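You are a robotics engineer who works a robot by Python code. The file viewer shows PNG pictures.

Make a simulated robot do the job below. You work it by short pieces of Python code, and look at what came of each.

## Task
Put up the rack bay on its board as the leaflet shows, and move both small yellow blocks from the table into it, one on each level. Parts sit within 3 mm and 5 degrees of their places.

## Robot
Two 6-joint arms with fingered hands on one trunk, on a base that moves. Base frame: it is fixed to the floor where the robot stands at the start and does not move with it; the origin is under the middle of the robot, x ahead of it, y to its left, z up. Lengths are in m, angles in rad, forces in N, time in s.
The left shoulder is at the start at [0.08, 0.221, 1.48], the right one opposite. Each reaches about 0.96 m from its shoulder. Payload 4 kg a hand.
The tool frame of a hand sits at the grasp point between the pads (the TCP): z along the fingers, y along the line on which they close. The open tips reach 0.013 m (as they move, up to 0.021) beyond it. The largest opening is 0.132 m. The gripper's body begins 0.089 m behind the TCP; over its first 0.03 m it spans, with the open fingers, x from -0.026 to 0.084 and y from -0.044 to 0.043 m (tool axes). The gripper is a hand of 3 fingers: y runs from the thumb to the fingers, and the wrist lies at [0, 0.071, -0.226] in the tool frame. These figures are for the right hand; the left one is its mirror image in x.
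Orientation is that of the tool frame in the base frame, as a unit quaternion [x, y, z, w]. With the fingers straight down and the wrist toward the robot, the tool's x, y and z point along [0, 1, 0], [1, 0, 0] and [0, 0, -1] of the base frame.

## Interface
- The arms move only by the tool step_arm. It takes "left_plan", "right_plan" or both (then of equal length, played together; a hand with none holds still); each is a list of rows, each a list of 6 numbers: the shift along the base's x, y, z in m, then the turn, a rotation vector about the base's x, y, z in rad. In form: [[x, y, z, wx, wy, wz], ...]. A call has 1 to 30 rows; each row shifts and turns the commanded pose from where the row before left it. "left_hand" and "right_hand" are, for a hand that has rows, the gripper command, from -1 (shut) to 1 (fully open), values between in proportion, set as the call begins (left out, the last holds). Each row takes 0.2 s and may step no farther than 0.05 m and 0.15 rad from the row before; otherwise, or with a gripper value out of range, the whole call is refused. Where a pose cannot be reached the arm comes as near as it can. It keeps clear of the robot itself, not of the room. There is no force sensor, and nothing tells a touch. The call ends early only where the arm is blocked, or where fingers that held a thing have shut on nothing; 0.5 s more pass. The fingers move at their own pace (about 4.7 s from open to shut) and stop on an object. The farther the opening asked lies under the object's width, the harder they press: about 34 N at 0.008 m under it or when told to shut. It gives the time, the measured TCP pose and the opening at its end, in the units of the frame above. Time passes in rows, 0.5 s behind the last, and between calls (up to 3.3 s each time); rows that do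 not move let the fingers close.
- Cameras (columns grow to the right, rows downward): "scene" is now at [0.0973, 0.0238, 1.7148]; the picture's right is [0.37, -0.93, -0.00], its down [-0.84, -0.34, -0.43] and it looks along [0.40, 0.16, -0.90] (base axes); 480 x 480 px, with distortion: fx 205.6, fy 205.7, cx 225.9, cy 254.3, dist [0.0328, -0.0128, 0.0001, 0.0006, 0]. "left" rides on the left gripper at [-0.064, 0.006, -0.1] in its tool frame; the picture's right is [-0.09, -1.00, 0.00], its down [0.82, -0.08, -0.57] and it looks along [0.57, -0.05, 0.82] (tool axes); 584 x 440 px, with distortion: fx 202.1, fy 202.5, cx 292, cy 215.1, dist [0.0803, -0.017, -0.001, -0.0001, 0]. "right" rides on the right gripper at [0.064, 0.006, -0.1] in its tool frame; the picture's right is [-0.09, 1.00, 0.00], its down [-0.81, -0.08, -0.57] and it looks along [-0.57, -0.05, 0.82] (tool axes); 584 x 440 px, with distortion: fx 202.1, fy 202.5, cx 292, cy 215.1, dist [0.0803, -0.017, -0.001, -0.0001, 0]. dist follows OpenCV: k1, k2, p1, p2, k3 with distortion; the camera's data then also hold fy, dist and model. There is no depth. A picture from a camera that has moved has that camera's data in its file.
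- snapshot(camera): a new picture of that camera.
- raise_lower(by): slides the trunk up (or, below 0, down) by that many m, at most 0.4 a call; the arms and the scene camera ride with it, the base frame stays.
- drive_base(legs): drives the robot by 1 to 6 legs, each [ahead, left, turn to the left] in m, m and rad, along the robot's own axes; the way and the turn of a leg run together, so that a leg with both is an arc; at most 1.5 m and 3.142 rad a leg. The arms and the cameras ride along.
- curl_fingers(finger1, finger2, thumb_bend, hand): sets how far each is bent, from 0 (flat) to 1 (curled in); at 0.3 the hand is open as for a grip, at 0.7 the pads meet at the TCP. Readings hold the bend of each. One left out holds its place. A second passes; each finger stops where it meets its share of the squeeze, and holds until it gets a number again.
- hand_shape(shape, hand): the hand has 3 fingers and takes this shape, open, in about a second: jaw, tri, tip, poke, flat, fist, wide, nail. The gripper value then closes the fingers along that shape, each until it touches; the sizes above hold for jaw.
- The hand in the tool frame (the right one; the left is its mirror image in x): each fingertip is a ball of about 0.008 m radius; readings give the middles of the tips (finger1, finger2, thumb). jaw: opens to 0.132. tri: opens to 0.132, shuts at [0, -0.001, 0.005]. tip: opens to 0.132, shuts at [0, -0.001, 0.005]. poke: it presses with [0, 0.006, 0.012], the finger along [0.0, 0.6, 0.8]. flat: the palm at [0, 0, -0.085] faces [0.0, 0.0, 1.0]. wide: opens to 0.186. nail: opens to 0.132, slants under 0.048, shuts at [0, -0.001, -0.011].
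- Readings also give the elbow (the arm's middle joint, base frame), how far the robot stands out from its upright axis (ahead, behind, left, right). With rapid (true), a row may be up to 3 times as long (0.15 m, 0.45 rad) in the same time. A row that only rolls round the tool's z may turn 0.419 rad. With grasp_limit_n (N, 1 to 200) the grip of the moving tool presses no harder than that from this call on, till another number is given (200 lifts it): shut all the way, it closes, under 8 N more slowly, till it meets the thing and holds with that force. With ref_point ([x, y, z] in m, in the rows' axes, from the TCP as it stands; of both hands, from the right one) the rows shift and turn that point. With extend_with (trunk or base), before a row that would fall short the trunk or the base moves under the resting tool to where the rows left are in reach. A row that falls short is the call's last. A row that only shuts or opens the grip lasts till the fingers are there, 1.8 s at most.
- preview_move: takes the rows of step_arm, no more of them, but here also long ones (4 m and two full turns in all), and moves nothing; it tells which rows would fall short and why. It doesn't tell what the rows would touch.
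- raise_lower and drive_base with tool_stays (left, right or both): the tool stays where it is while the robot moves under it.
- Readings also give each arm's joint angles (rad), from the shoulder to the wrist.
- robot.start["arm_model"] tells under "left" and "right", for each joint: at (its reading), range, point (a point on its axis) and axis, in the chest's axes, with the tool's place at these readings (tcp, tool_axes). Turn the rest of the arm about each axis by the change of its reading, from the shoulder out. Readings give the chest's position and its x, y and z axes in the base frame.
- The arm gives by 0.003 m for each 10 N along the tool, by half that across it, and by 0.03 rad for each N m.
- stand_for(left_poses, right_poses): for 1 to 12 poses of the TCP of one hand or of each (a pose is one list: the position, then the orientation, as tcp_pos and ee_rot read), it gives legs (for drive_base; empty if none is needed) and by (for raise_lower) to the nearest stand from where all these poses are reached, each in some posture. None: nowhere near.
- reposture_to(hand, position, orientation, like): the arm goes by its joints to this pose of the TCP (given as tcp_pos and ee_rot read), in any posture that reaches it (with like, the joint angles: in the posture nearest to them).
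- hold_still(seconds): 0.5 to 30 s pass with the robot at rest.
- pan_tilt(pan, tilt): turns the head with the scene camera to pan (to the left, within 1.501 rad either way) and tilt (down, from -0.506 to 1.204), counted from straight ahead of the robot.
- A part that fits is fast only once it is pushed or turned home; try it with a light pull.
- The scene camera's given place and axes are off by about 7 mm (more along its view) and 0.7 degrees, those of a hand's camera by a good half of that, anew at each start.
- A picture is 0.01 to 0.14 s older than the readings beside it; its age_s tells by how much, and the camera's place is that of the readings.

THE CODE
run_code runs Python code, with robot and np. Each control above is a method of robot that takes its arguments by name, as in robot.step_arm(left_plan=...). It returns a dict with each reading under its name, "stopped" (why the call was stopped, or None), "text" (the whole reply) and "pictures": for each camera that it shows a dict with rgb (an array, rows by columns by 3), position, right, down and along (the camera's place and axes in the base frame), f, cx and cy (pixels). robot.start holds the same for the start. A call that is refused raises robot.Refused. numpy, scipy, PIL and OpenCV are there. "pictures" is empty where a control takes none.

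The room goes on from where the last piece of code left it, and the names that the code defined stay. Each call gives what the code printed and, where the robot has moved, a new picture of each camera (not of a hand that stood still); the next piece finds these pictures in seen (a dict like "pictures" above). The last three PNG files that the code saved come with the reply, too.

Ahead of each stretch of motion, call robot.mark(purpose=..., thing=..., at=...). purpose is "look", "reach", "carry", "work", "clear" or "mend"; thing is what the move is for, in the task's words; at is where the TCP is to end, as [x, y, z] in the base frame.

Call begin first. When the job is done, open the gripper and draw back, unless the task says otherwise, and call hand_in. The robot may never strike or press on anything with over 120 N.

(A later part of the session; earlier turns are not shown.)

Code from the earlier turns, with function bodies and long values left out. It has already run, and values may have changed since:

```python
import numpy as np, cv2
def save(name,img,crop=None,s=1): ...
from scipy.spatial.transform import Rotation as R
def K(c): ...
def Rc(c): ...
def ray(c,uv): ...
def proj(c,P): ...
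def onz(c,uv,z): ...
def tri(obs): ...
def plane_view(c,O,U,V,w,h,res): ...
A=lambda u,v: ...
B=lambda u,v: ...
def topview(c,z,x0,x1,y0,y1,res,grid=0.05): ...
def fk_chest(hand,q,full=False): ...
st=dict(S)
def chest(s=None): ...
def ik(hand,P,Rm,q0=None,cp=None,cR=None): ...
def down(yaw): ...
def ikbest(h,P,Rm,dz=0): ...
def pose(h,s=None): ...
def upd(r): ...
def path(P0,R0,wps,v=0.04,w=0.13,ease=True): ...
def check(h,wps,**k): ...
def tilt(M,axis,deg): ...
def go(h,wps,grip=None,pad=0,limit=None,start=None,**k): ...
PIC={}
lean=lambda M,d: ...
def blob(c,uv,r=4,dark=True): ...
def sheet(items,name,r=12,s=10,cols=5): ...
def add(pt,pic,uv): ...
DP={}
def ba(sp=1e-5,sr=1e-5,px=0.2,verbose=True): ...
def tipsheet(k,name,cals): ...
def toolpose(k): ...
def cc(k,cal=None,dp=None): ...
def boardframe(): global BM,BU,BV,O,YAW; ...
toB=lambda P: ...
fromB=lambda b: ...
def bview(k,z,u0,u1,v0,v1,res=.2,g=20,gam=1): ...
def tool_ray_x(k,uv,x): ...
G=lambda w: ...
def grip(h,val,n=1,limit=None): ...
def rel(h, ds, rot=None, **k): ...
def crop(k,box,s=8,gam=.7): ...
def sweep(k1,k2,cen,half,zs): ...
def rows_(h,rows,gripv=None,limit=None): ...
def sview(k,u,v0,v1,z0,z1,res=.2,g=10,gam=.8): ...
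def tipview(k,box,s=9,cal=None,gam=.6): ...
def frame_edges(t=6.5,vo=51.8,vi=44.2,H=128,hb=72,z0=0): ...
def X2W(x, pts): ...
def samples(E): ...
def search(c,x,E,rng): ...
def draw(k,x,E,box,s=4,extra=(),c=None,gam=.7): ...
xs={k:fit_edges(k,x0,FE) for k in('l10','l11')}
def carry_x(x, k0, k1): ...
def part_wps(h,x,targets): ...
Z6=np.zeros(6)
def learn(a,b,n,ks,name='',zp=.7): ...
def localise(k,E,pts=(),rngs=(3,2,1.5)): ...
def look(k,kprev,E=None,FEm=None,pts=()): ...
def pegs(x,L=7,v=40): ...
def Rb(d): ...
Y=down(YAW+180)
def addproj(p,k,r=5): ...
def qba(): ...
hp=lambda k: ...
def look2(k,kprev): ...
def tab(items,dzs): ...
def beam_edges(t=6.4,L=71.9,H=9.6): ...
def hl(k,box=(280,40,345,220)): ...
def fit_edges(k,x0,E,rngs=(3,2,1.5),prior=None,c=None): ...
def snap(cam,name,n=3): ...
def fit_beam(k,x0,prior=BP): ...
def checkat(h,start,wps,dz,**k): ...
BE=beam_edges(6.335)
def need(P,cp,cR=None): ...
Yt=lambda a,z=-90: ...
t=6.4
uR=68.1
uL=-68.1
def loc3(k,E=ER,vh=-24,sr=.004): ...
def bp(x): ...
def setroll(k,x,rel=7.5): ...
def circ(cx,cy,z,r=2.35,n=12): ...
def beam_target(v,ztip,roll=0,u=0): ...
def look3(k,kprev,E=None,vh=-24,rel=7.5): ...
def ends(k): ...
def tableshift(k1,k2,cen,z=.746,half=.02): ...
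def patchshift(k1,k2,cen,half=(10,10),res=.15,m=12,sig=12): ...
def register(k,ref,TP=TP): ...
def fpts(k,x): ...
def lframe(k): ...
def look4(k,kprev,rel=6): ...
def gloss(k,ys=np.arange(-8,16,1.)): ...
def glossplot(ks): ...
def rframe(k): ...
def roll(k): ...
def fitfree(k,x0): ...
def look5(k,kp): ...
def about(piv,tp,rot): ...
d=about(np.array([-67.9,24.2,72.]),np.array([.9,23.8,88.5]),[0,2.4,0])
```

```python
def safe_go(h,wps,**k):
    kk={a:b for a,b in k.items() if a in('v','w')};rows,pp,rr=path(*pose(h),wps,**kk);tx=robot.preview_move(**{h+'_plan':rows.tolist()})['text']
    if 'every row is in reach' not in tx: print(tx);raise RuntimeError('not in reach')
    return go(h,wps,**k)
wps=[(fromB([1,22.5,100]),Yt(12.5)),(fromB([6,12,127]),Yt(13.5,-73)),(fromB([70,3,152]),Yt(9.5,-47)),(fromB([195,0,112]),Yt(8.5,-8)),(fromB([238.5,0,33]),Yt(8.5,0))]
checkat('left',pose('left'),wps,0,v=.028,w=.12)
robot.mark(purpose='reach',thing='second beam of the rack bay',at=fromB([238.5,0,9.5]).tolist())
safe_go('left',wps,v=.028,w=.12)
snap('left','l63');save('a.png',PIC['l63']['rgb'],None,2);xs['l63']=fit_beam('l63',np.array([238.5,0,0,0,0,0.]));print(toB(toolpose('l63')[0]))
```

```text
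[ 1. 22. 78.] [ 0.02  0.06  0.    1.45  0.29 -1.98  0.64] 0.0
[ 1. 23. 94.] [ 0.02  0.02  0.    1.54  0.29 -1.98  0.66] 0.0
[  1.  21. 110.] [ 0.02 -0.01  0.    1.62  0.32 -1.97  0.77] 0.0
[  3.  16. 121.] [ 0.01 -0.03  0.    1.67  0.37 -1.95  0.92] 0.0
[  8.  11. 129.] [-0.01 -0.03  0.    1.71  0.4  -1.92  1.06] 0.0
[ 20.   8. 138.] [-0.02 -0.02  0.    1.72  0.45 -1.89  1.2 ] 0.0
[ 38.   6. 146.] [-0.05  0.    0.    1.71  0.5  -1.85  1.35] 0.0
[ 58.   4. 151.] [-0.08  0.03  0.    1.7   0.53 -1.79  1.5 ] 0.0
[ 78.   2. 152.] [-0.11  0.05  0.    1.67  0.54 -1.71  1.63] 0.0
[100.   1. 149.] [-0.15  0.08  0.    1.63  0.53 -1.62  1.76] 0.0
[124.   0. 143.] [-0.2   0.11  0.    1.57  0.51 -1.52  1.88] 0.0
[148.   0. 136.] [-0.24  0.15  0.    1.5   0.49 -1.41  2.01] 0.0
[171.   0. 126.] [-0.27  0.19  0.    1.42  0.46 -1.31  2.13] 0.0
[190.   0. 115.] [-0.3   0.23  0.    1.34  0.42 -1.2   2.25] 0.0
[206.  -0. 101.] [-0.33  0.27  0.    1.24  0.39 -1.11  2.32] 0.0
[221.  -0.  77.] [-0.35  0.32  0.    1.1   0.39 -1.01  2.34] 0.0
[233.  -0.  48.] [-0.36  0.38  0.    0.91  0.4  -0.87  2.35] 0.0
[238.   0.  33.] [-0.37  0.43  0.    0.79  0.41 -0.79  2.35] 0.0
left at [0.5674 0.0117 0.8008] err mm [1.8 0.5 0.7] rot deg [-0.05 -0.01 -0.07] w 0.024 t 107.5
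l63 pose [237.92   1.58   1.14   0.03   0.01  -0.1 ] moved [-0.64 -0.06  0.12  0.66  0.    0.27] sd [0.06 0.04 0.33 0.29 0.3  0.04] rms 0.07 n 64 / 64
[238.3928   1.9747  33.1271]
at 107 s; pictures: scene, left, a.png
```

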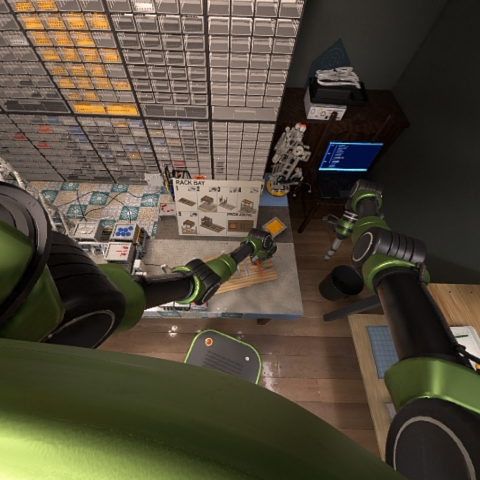

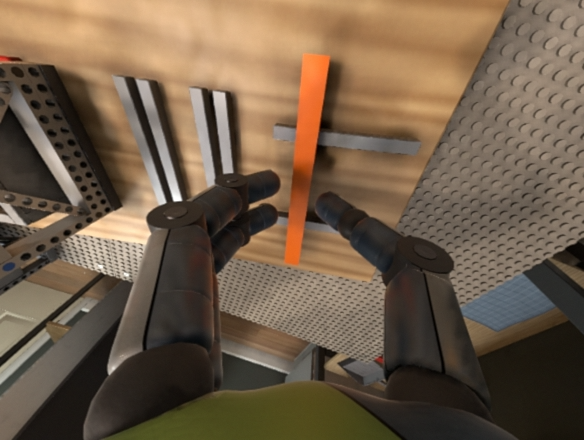

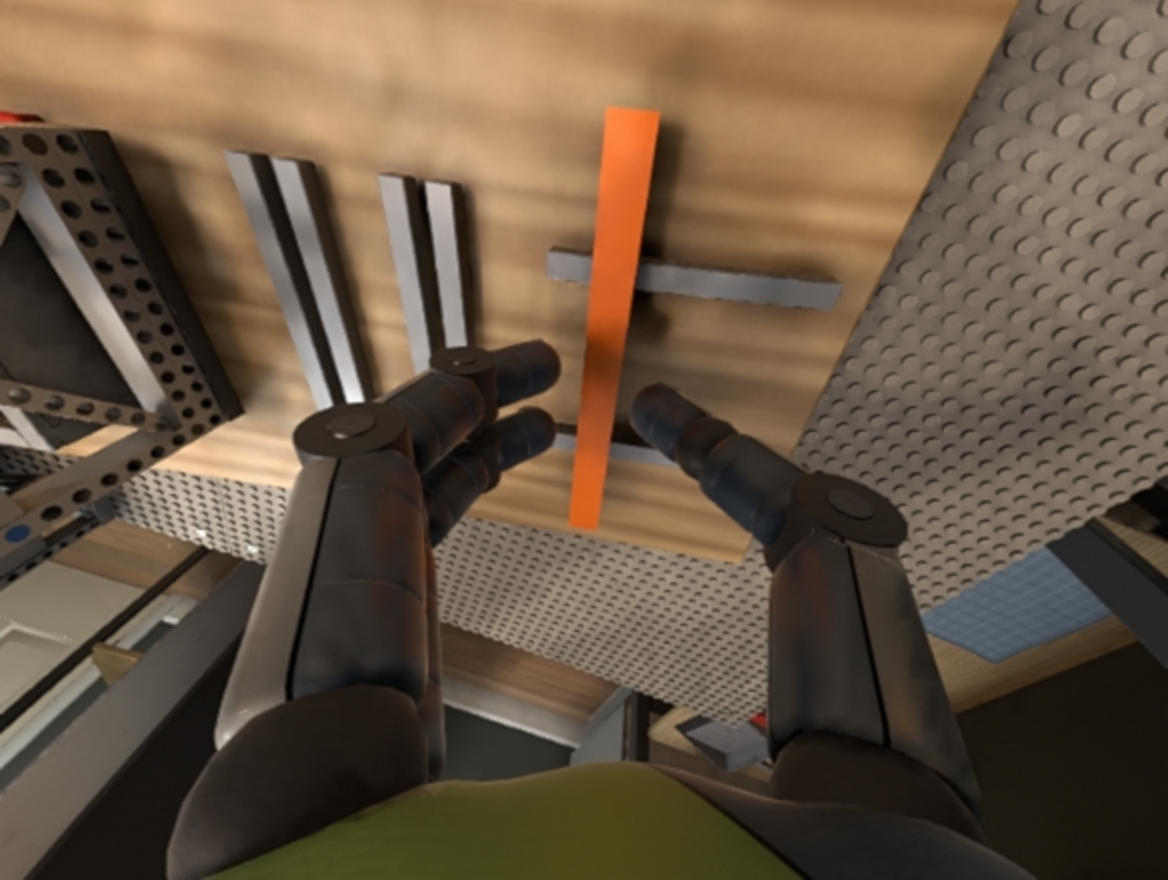

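```python
rows_('left',[(0,-.2,-5.7),(0,-.2,-8),(0,0,-5.7),(0,0,-3.5)])
grip('left',-1,1)
snap('left','l64');xs['l64']=fit_beam('l64',xs['l63']);print(toB(toolpose('l64')[0]))
assert st['left_gripper_width']>.008
robot.mark(purpose='carry',thing='second beam of the rack bay',at=fromB([0,-24,80]).tolist())
wps=[(fromB([238,0,45]),Yt(8.5,0)),(fromB([215,-3,130]),Yt(8.5,-18)),(fromB([120,-12,158]),Yt(10,-58)),(fromB([28,-24.5,152]),Yt(20.5,-86)),(fromB([0.3,-25,125]),Yt(17)),(fromB([0.3,-25.3,92]),Yt(9.8))]
safe_go('left',wps,v=.027,w=.11)
snap('left','l65');save('a.png',PIC['l65']['rgb'],None,2.5);print(st['left_joint angles'],st['left_fingertips'])
```

```text
None B [241.1   0.1  11.7] z-axis [-0.144  0.003 -0.99 ] w 0.0233 [[-0.0118, 0.0193, 0.0052], [0.0121, 0.0188, 0.0044], [0.0005, -0.019, 0.0028]] 108.9
None [0.5667 0.0105 0.7774] w 0.0114 [[-0.0119, 0.0133, 0.0036], [0.0126, 0.012, 0.0051], [-0.0006, -0.0096, 0.0024]] [0.68, 0.68, 0.67] 110.5
l64 pose [238.25   0.2    1.6   -0.02  -0.01   1.88] moved [-0.68 -0.04 -0.25  0.2  -0.03  0.26] sd [0.06 0.03 0.23 0.2  0.3  0.04] rms 0.1 n 64 / 64
[239.6052   0.49     9.8187]
left at [0.4024 0.1885 0.8602] err mm [-2.1 -0.   1.1] rot deg [0.01 0.07 0.13] w 0.0115 t 115.0
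[-0.038, -0.093, 0.0, 1.662, 0.347, -1.974, 0.74] [[-0.0119, 0.0133, 0.0036], [0.0126, 0.012, 0.0051], [0.0002, -0.0106, 0.0019]]
at 115 s; pictures: scene, left, a.png
```

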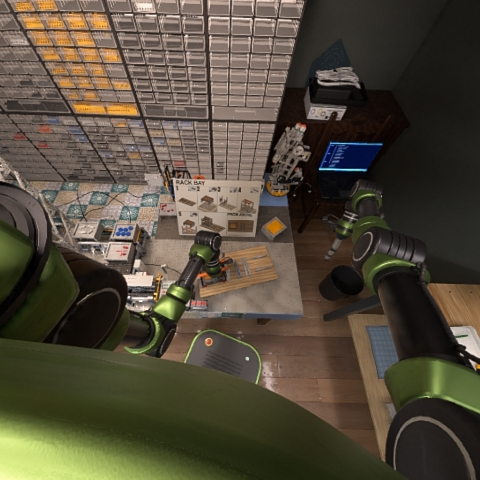

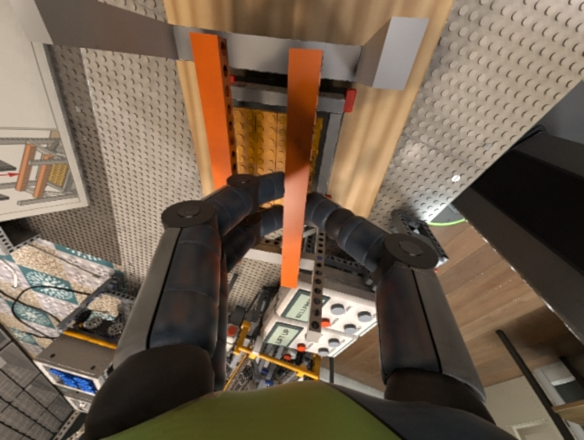

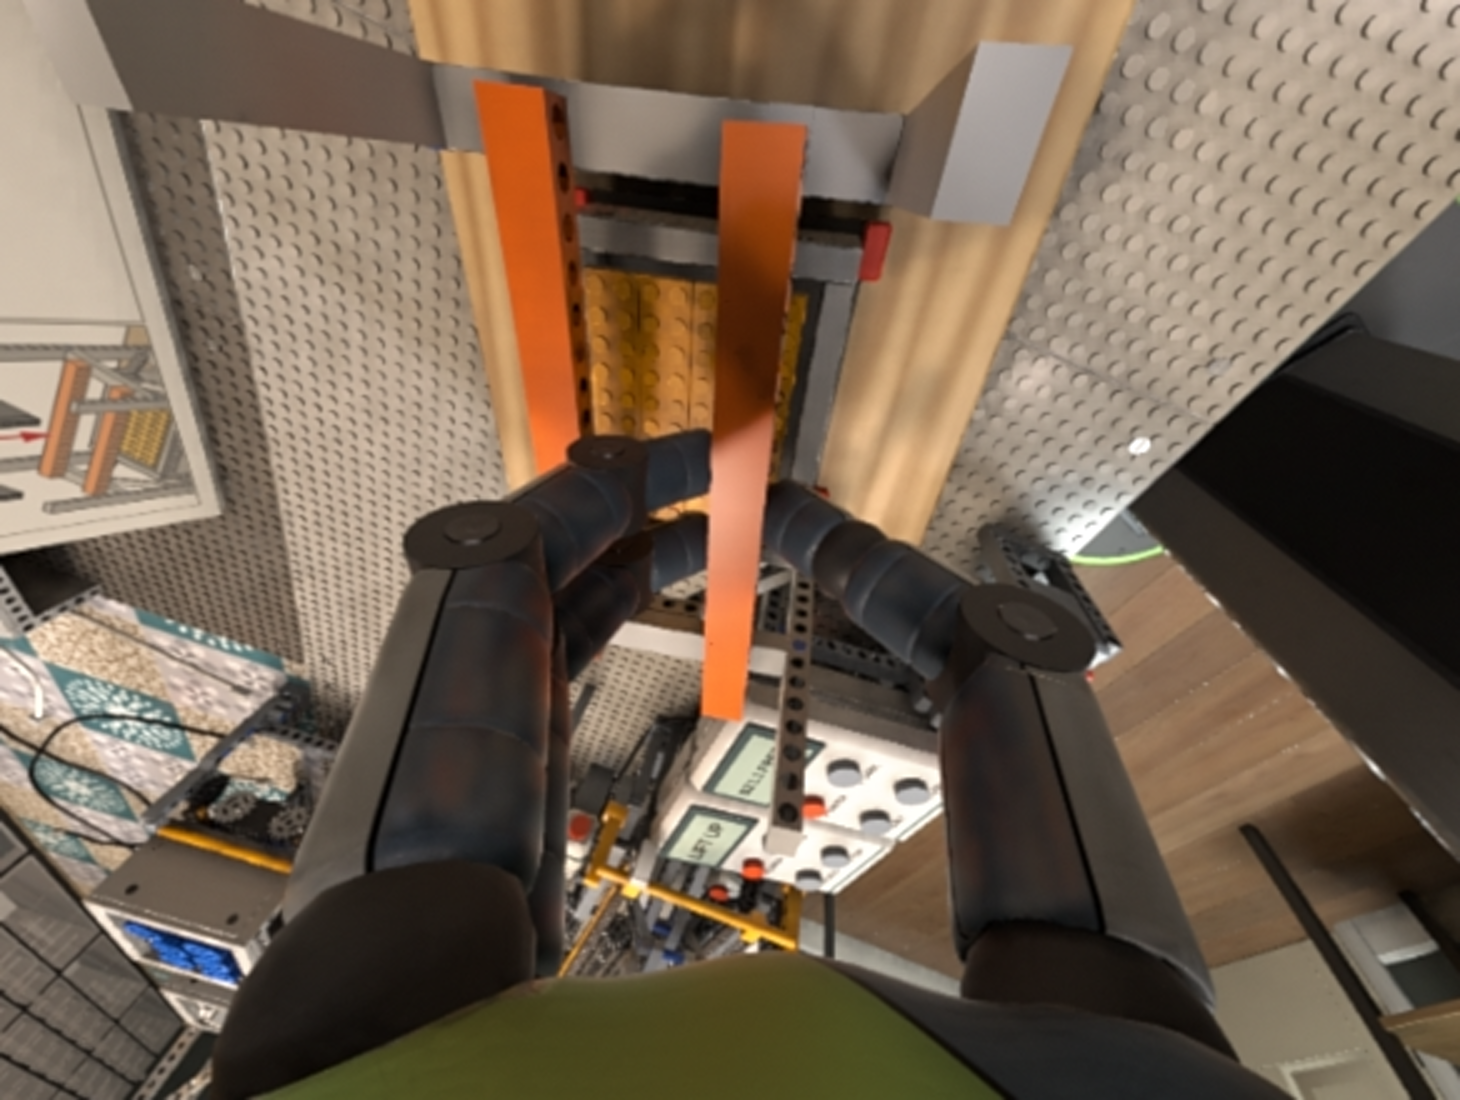

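```python
EN=[((uR+t,-16,72),(uR+t,14,72),8),((uR-t,-16,72),(uR-t,14,72),8),((uR+t,-44,72),(uR+t,-33,72),4),((uR-t,-44,72),(uR-t,-33,72),4),
((uR-t,-44.1,128),(uR+t,-44.1,128),8),((uR-t,-51.8,128),(uR+t,-51.8,128),8),((uR-t,-44.1,128),(uR-t,-51.8,128),5),((uR+t,-44.1,128),(uR+t,-51.8,128),5),((uR-t,-44.1,72),(uR+t,-44.1,72),8),((uR-t,44.1,72),(uR+t,44.1,72),6),
((uL+t,-14,72),(uL+t,6,72),6),((uL-t,-14,72),(uL-t,6,72),6),((uL+t,-44,72),(uL+t,-34,72),4),((uL-t,-44,72),(uL-t,-34,72),4),((uL+t,-44.1,72),(uL+t,-44.1,128),8),((uL+t,-51.8,85),(uL+t,-51.8,128),8),
((5,24+6.335,82),(72,24+6.335,82),10)]
def loc5(k):
    loc3(k,EN,0);c=cc(k);P=np.array([fromB([uL+t,-48,z]) for z in(76,84,92,100,108,116,124)]);uv=proj(c,P);q=np.array([blob(PIC[k],u,4.5) for u in uv]);print('   post holes',np.median(q-uv,0).round(2))
def look6(k,kp,rel):
    snap('left',k);loc5(k);xs[k]=fit_beam(k,setroll(k,carry_x(xs[kp],kp,k),rel));bp(xs[k]);roll(k);ends(k);print('tcp',toB(toolpose(k)[0]+DP[k][:3]).round(1),st['left_gripper_width'],st['left_joint angles'][5])
loc5('l65');xs['l65']=fit_beam('l65',setroll('l65',carry_x(xs['l64'],'l64','l65'),9.3));bp(xs['l65']);roll('l65');print(toB(cc('l65')['position']))
save('a.png',draw('l65',Z6,EN,(120,0,480,360),3.3));save('b.png',np.hstack([draw('l65',xs['l65'],BE,(265,35,335,165),8),draw('l65',xs['l65'],BE,(265,165,335,295),8)]))
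```

```text
l65 dp [0.78 2.05 0.53] [-6.8  3.9  2. ] rms 0.23
   post holes [0.02 0.63]
l65 pose [ -1.51 -24.12  83.69  -0.18   0.84 -87.9 ] moved [-0.19  0.03 -1.22 -0.85  0.01  0.03] sd [0.07 0.03 0.27 0.25 0.3  0.04] rms 0.34 n 64 / 64
peg tips [[66.41, -21.58, 75.92], [-69.59, -26.57, 77.46]] tops [[66.6, -21.7, 92.52], [-69.4, -26.69, 94.06]] roll -0.4
   roll by highlight -1.3 (I 0.76 slope -0.135)
[ 63.5564 -33.6171 194.062 ]
at 115 s; pictures: a.png, b.png
```

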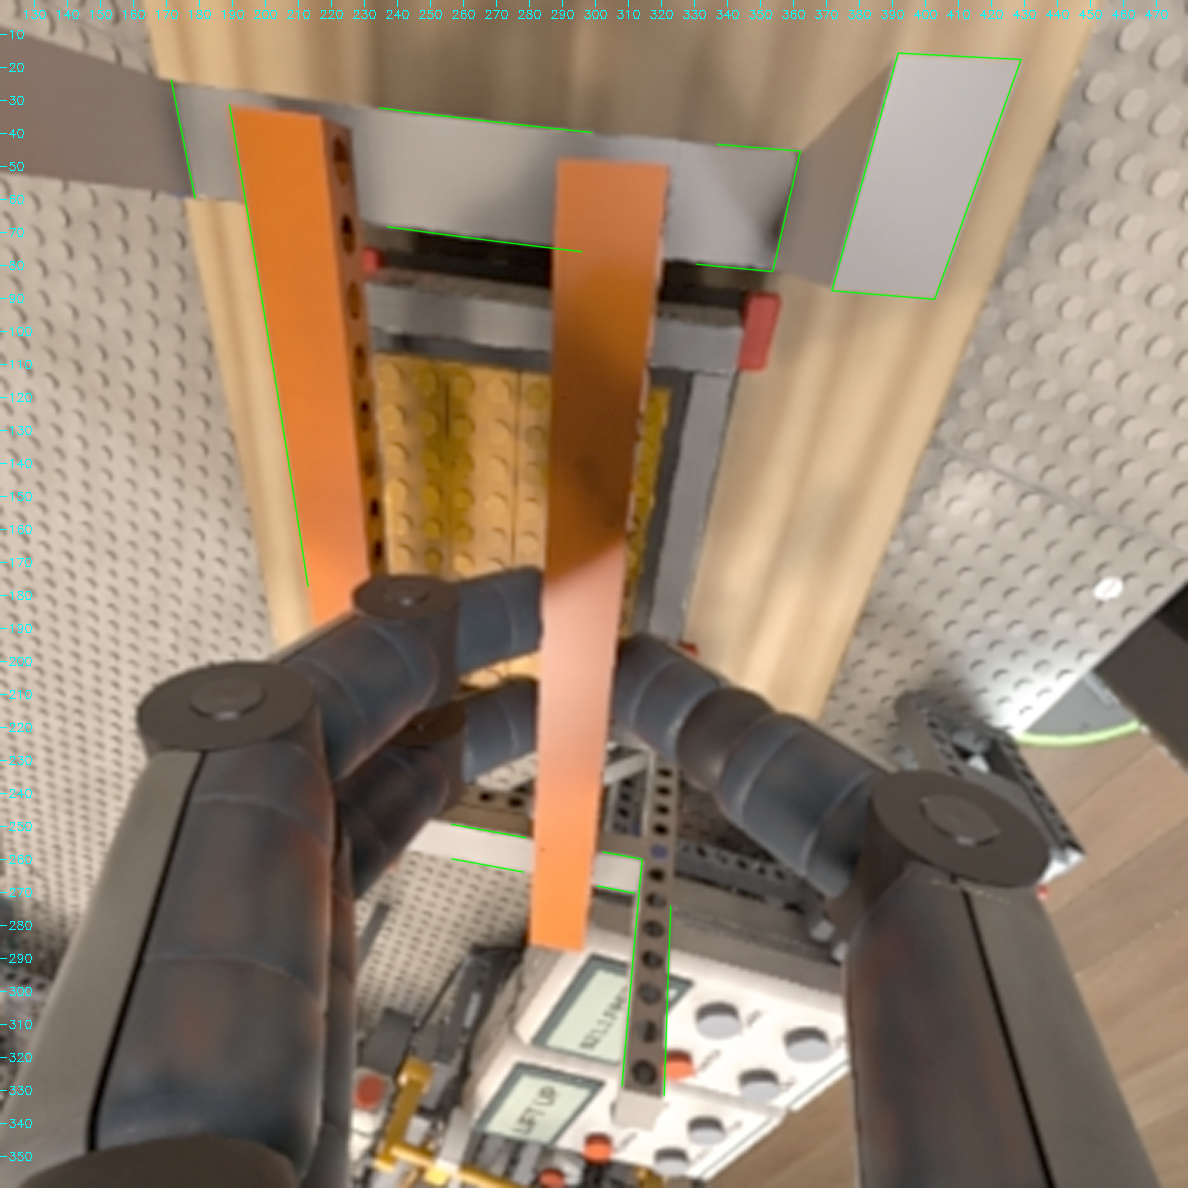

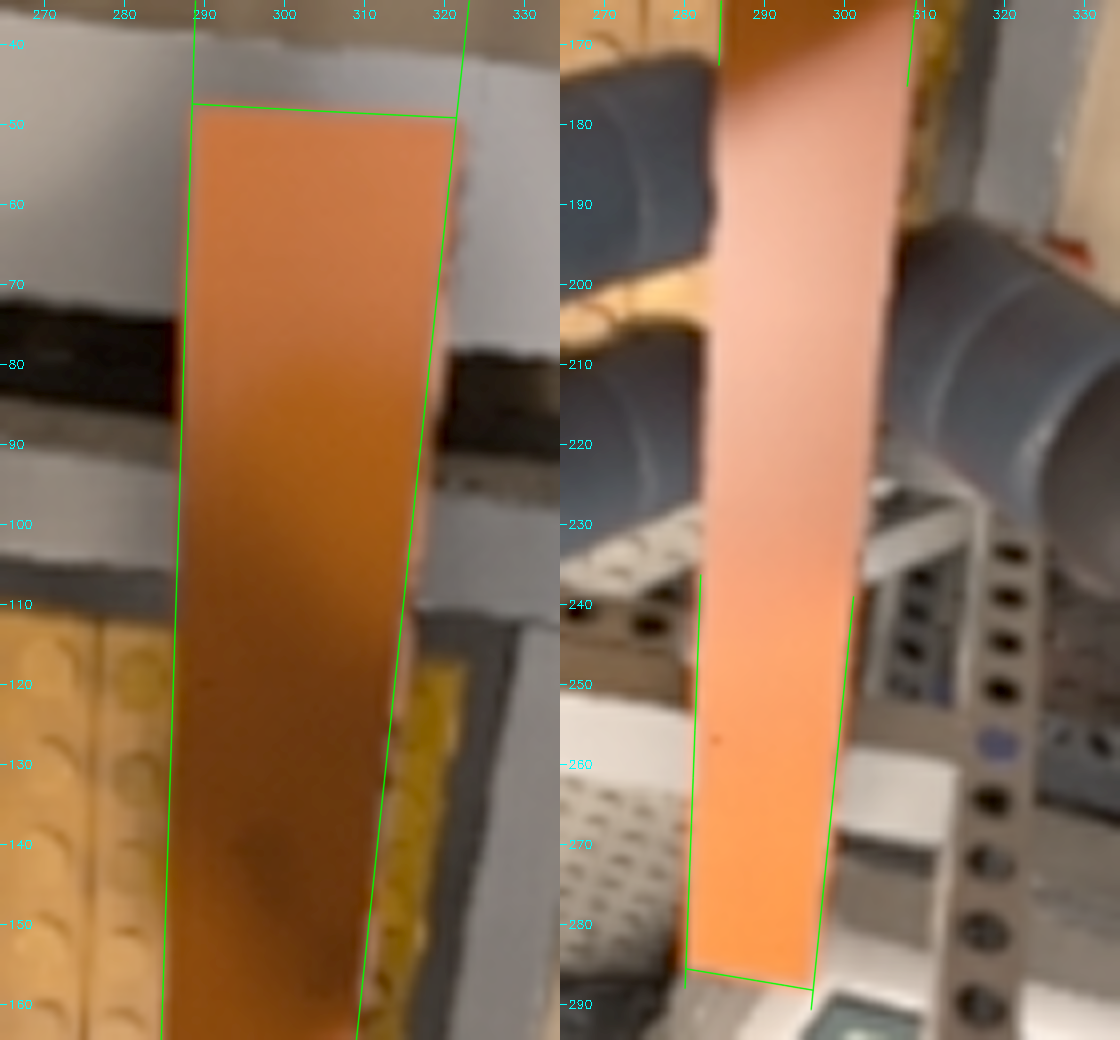

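```python
rows_('left',[(.8,0,-1.5,0,0,-1.05),(.8,0,-2,0,0,-1.05)])
look6('l66','l65',9.4)
```

```text
None B [  0.2 -24.7  89.2] z-axis [ 0.006  0.167 -0.986] w 0.0115 [[-0.0119, 0.0124, 0.0042], [0.0126, 0.012, 0.0051], [0.0002, -0.0106, 0.0019]] 115.7
l66 dp [0.37 1.02 0.33] [-5.5  5.   4.2] rms 0.23
   post holes [0.31 0.8 ]
l66 pose [  0.6  -23.86  81.02   0.67  -0.33 -90.23] moved [ 0.16  0.01  0.79  1.31  0.03 -0.35] sd [0.07 0.03 0.3  0.26 0.3  0.05] rms 0.32 n 64 / 64
peg tips [[68.72, -24.11, 74.78], [-67.37, -23.56, 73.26]] tops [[68.53, -24.17, 91.38], [-67.56, -23.63, 89.86]] roll -0.2
   roll by highlight -1.5 (I 0.79 slope -0.132)
l66 ends [-82.62, -22.68] [73.07, -23.11] w near 13.90 far 13.94
tcp [  0.8 -23.9  88.9] 0.0115 -1.974
at 116 s; pictures: scene, left
```

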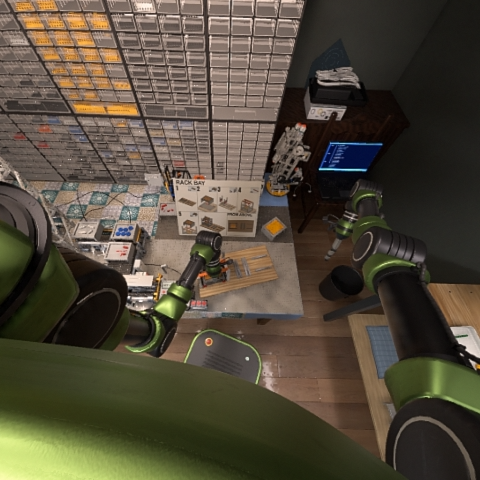

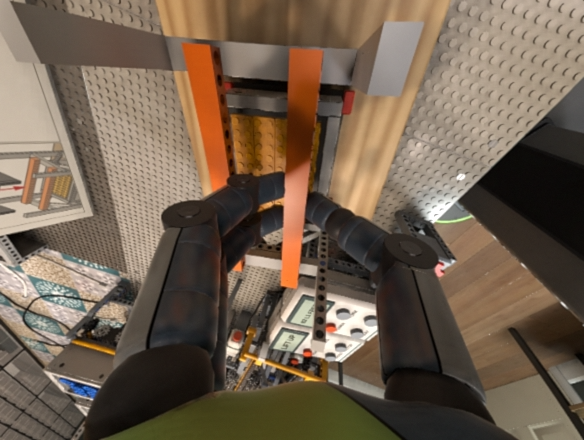

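```python
bp(carry_x(xs['l65'],'l65','l66'))
robot.mark(purpose='work',thing='second beam of the rack bay',at=fromB([0,-24,79]).tolist())
rows_('left',[(-.55,-.35,-.6,0,0,.1),(0,0,-1.3),(0,0,-1.6,-.1,0,0),(0,0,-1.7,-.2,0,0)])
look6('l67','l66',9.4)
```

```text
peg tips [[68.57, -23.33, 71.66], [-67.52, -23.41, 73.35]] tops [[68.78, -23.42, 88.26], [-67.31, -23.5, 89.95]] roll -0.3
None B [  0.4 -27.1  84.3] z-axis [ 0.006  0.167 -0.986] w 0.0115 [[-0.0119, 0.0124, 0.0042], [0.0117, 0.0105, 0.0037], [0.0002, -0.0106, 0.0019]] 116.9
l67 dp [1.08 2.14 0.66] [-3.1  4.4  4.5] rms 0.24
   post holes [1.09 0.92]
l67 pose [  0.17 -24.52  76.79   0.81  -0.49 -90.11] moved [ 0.06 -0.03 -0.37  0.29  0.01 -0.11] sd [0.07 0.03 0.28 0.24 0.3  0.04] rms 0.24 n 63 / 64
peg tips [[68.31, -24.63, 70.78], [-67.77, -24.36, 68.81]] tops [[68.07, -24.69, 87.38], [-68.01, -24.42, 85.41]] roll -0.2
   roll by highlight -2.0 (I 0.72 slope -0.147)
l67 ends [-77.01, -24.0] [72.33, -24.07] w near 13.35 far 13.23
tcp [  0.5 -24.2  84.2] 0.0115 -1.96
at 117 s; pictures: scene, left
```

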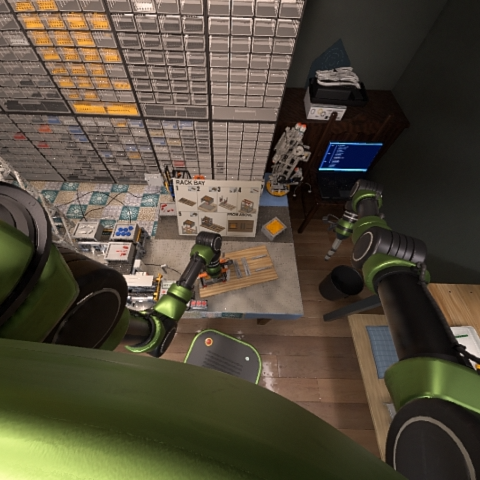

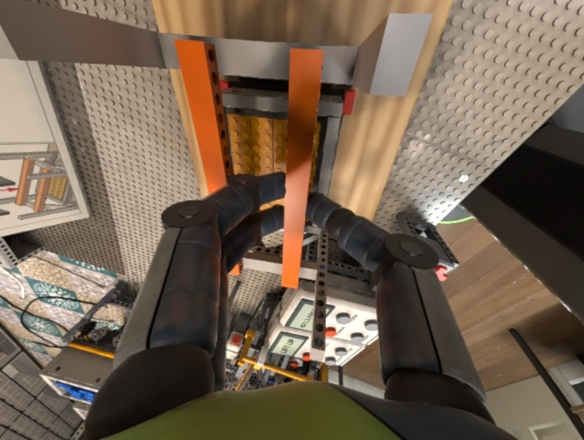

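```python
rows_('left',[(0,.2,-1.5,-.3,0,0),(0,.1,-2,-.4,0,0),(0,0,-2,-.2,0,0),(0,0,-2),(0,0,-1.7),(0,0,-1),(0,0,0)])
look6('l68','l67',8.6)
save('a.png',draw('l68',Z6,EN,(120,0,480,360),3.3))
```

```text
None B [  1.5 -25.9  79.3] z-axis [ 0.011  0.151 -0.988] w 0.0121 [[-0.0119, 0.0124, 0.0042], [0.0117, 0.0105, 0.0037], [0.0002, -0.0106, 0.0019]] 118.4
l68 dp [-0.6   2.14  0.76] [-5.3  3.8  2.9] rms 0.2
   post holes [0.89 0.81]
l68 pose [  0.17 -24.34  72.93   0.32  -0.08 -89.97] moved [ 0.04  0.   -0.73 -0.14  0.02  0.01] sd [0.06 0.03 0.28 0.25 0.3  0.04] rms 0.27 n 63 / 64
peg tips [[68.25, -24.29, 66.23], [-67.85, -24.36, 65.63]] tops [[68.17, -24.33, 82.83], [-67.93, -24.4, 82.23]] roll -0.1
   roll by highlight -1.5 (I 0.72 slope -0.141)
l68 ends [-72.57, -24.35] [72.11, -24.21] w near 12.80 far 12.80
tcp [  0.3 -24.   79.9] 0.0121 -1.958
at 118 s; pictures: scene, left, a.png
```

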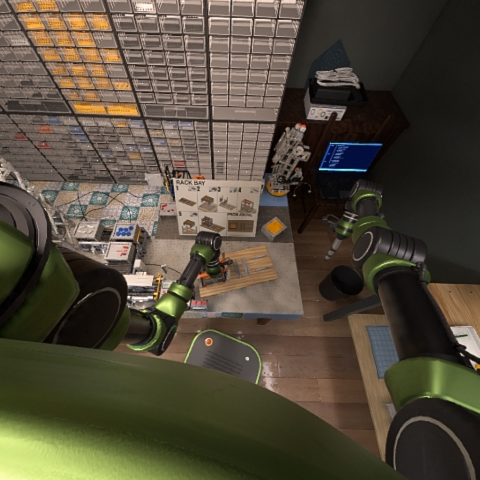

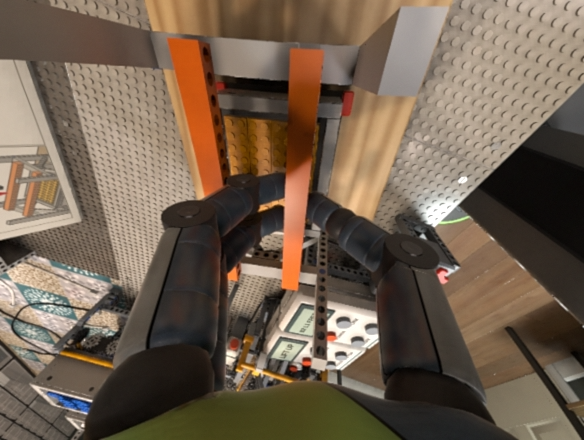

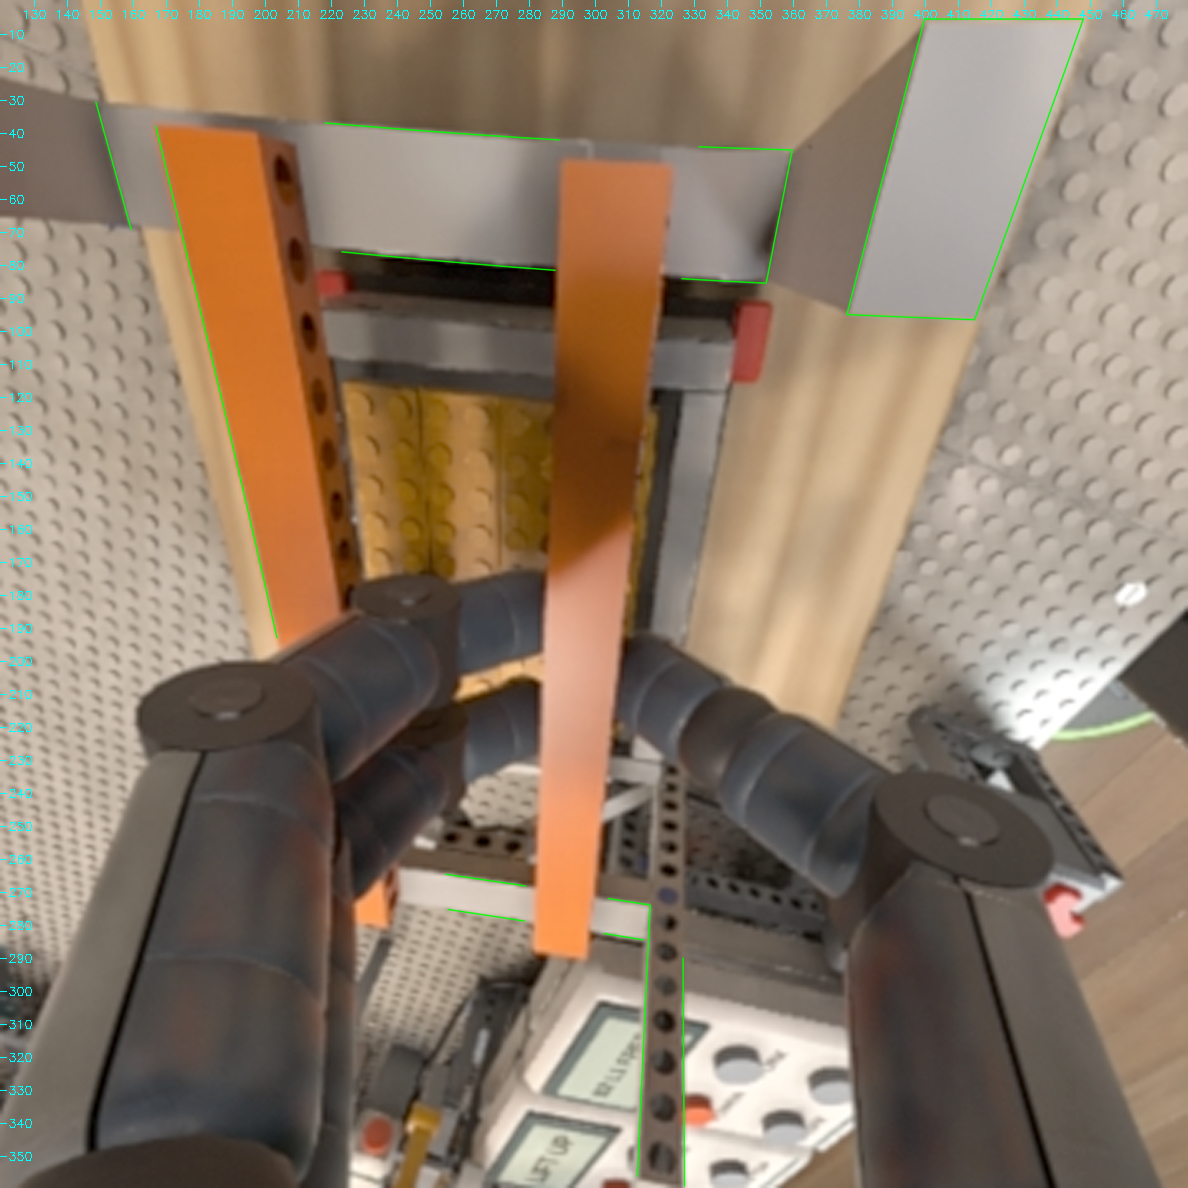

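```python
robot.mark(purpose='clear',thing='second beam of the rack bay',at=fromB([0,-24,110]).tolist())
rows_('left',[(0,0,.4),(0,0,.7),(0,0,.9),(0,0,1)],G(.024))
TP2=[(0,150,-21),(60,150,-21),(20,120,-21),(-10,-150,-21),(40,-140,-21),(10,-120,-21),(0,-190,-21),(25,0,38)]
robot.snapshot(camera='left');snap('left','l69');register('l69','l68',TP2)
def cmp(a,b):
    for n,c_,h in[('near beam L',(-70,-24,82),(5,9)),('near beam R',(70,-24,82),(4,9)),('far beam R',(70,24,82),(4,8)),('far beam L',(-70,20,82),(4,4)),('R post top',(64,-48,128),(5,6)),('L post top',(-66,-48,128),(8,6)),('L bar',(-68,-5,72),(9,6))]:print(n,*patchshift(a,b,c_,h))
cmp('l68','l69');xs['l69']=fit_beam('l69',xs['l68']);ends('l69')
save('a.png',PIC['l69']['rgb'],None,2.5)
```

```text
None B [ -1.  -26.   76.1] z-axis [ 0.009  0.146 -0.989] w 0.0244 [[-0.0126, 0.02, 0.0048], [0.0127, 0.0199, 0.0051], [0.0006, -0.0221, 0.0044]] 120.3
l69 7 dp [0.83 0.91 0.2 ] [-4.9 -0.2  1.3] rms 0.17
near beam L [-0.15 -0.15  0.  ] 0.8941635489463806
near beam R [-0.3  -0.45  0.  ] 0.9077584147453308
far beam R [-0.15 -0.45  0.  ] 0.9323969483375549
far beam L [-0.3  -0.45  0.  ] 0.9011832475662231
R post top [ 1.2  -0.45  0.  ] 0.6988707184791565
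L post top [-0.6  -0.45  0.  ] 0.5127151012420654
L bar [ 0.  -0.6  0. ] 0.900614857673645
l69 pose [ -0.12 -24.77  73.37   0.82  -0.55 -90.13] moved [ 0.1   0.01  0.01  0.63  0.01 -0.16] sd [0.06 0.03 0.25 0.22 0.3  0.04] rms 0.27 n 61 / 64
l69 ends [-72.52, -24.6] [71.81, -24.72] w near 12.90 far 12.94
at 120 s; pictures: scene, left, a.png
```

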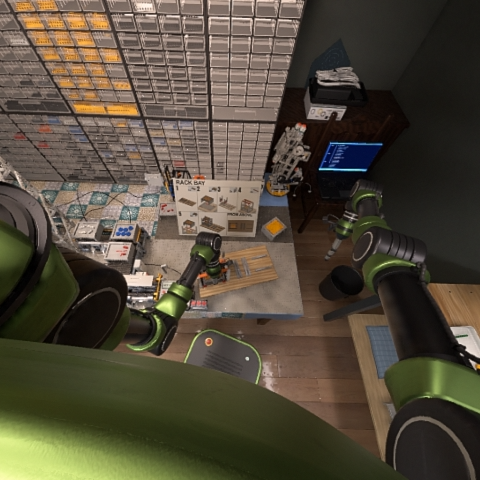

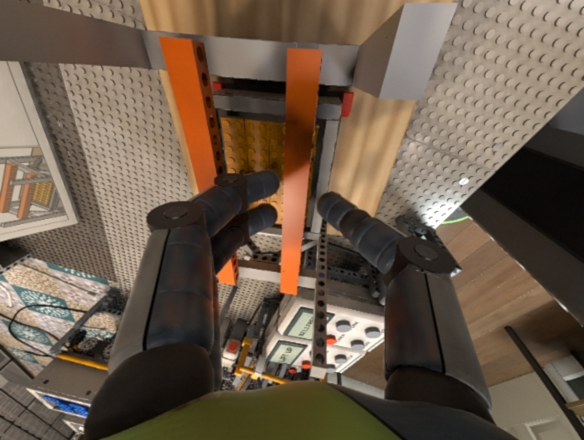

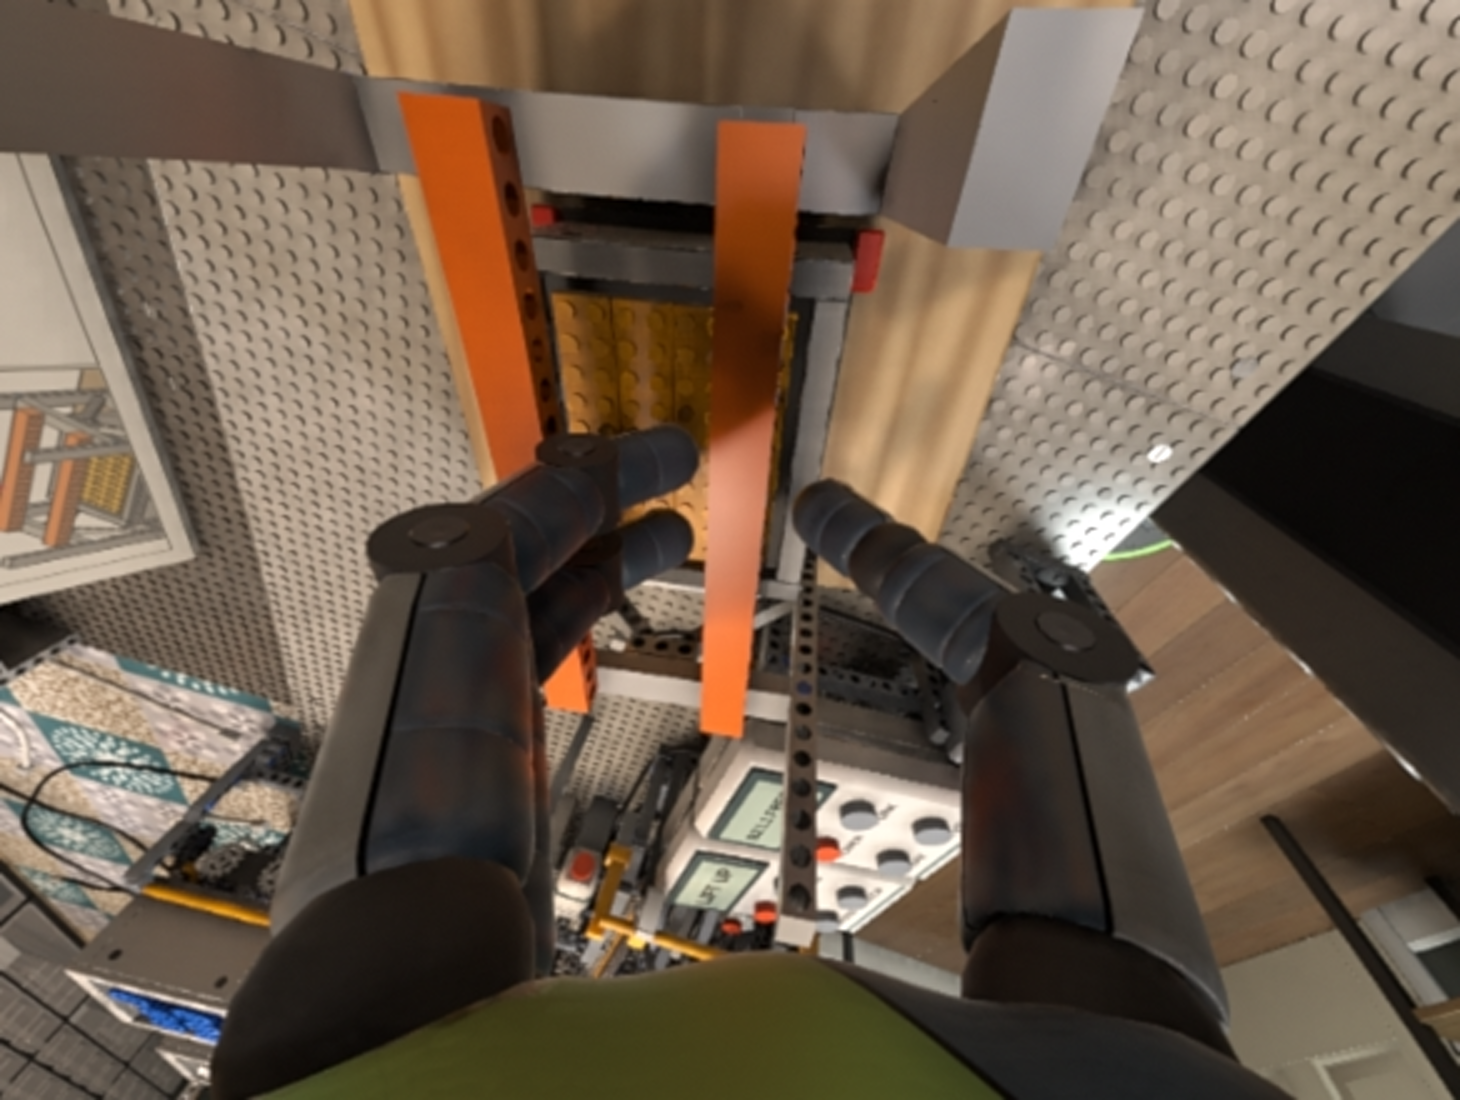

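```python
YE=[((-40,32,0),(40,32,0),10),((-40,-32,0),(40,-32,0),10),((40,-32,0),(40,32,0),10),((-40,-32,0),(-40,32,0),10)]
Q=np.array([onz(cc('l0'),B(*p),.7935) for p in[(717,82),(845,209),(757,333),(649,225)]]);print(Q,[np.linalg.norm(Q[i]-Q[i-1]).round(4) for i in range(4)]);C2=Q.mean(0)
a=(Q[0]+Q[3]-Q[1]-Q[2]);yaw2=np.degrees(np.arctan2(a[1],a[0]));print(C2,yaw2)
cpn=chest()[0];print(cpn)
for tx_ in(0,-5,5,-9,9):
    M=tilt(down(yaw2+180),'x',tx_);out=[]
    for dz in(-.1,-.15,-.2,-.25,-.3,-.35):
        q,e=ik('left',np.r_[C2[:2],.782],M,[-.3,.7,0,.5,.3,-.8,2.5],cpn+[0,0,dz]);out.append('ok(%.2f,%.2f,%.2f)'%(q[3],q[5],q[6]) if e<1e-3 else 'x %.3f'%e)
    print(tx_,M[:,2].round(2),out)
print(robot.stand_for(left_poses=[list(np.r_[C2[:2],.785])+list(R.from_matrix(down(yaw2+180)).as_quat()),list(fromB([0,0,121]))+list(R.from_matrix(Y).as_quat()),list(fromB([0,0,180]))+list(R.from_matrix(Y).as_quat())])['text'])
c=snap('right','r1',1);print([onz(c,u,.746) for u in[(139,152),(390,2)]],pose('right')[0],st['right_elbow'])
c=snap('scene','s3');save('a.png',c['rgb'],None,2.5)
```

```text
[[ 0.8153 -0.0581  0.7935]
 [ 0.7466 -0.0173  0.7935]
 [ 0.7806  0.0371  0.7935]
 [ 0.8495 -0.0036  0.7935]] [np.float64(0.0643), np.float64(0.0798), np.float64(0.0642), np.float64(0.08)]
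[ 0.798  -0.0105  0.7935] -30.62205970669136
[0.0046 0.     1.5104]
0 [ 0.  0. -1.] ['x 0.067', 'x 0.045', 'x 0.026', 'x 0.009', 'ok(0.44,-0.84,2.81)', 'ok(0.65,-1.02,2.85)']
-5 [-0.08  0.04 -1.  ] ['x 0.078', 'x 0.057', 'x 0.038', 'x 0.023', 'x 0.010', 'ok(0.21,-0.88,2.83)']
5 [ 0.08 -0.04 -1.  ] ['x 0.057', 'x 0.034', 'x 0.014', 'ok(0.43,-0.67,2.73)', 'ok(0.69,-0.87,2.81)', 'ok(0.83,-1.01,2.85)']
-9 [-0.13  0.08 -0.99] ['x 0.088', 'x 0.067', 'x 0.049', 'x 0.034', 'x 0.022', 'x 0.012']
9 [ 0.13 -0.08 -0.99] ['x 0.050', 'x 0.026', 'x 0.005', 'ok(0.62,-0.69,2.73)', 'ok(0.81,-0.85,2.80)', 'ok(0.94,-0.98,2.84)']
legs: [[0.075, 0.0, 0.0], [0.0, 0.0, -0.524]]
by: -0.1
[array([ 0.4133, -0.2655,  0.746 ]), array([ 0.787 , -0.1306,  0.746 ])] [ 0.6669 -0.2395  0.9848] [0.4161, -0.2306, 1.3376]
at 120 s; pictures: scene, a.png
```

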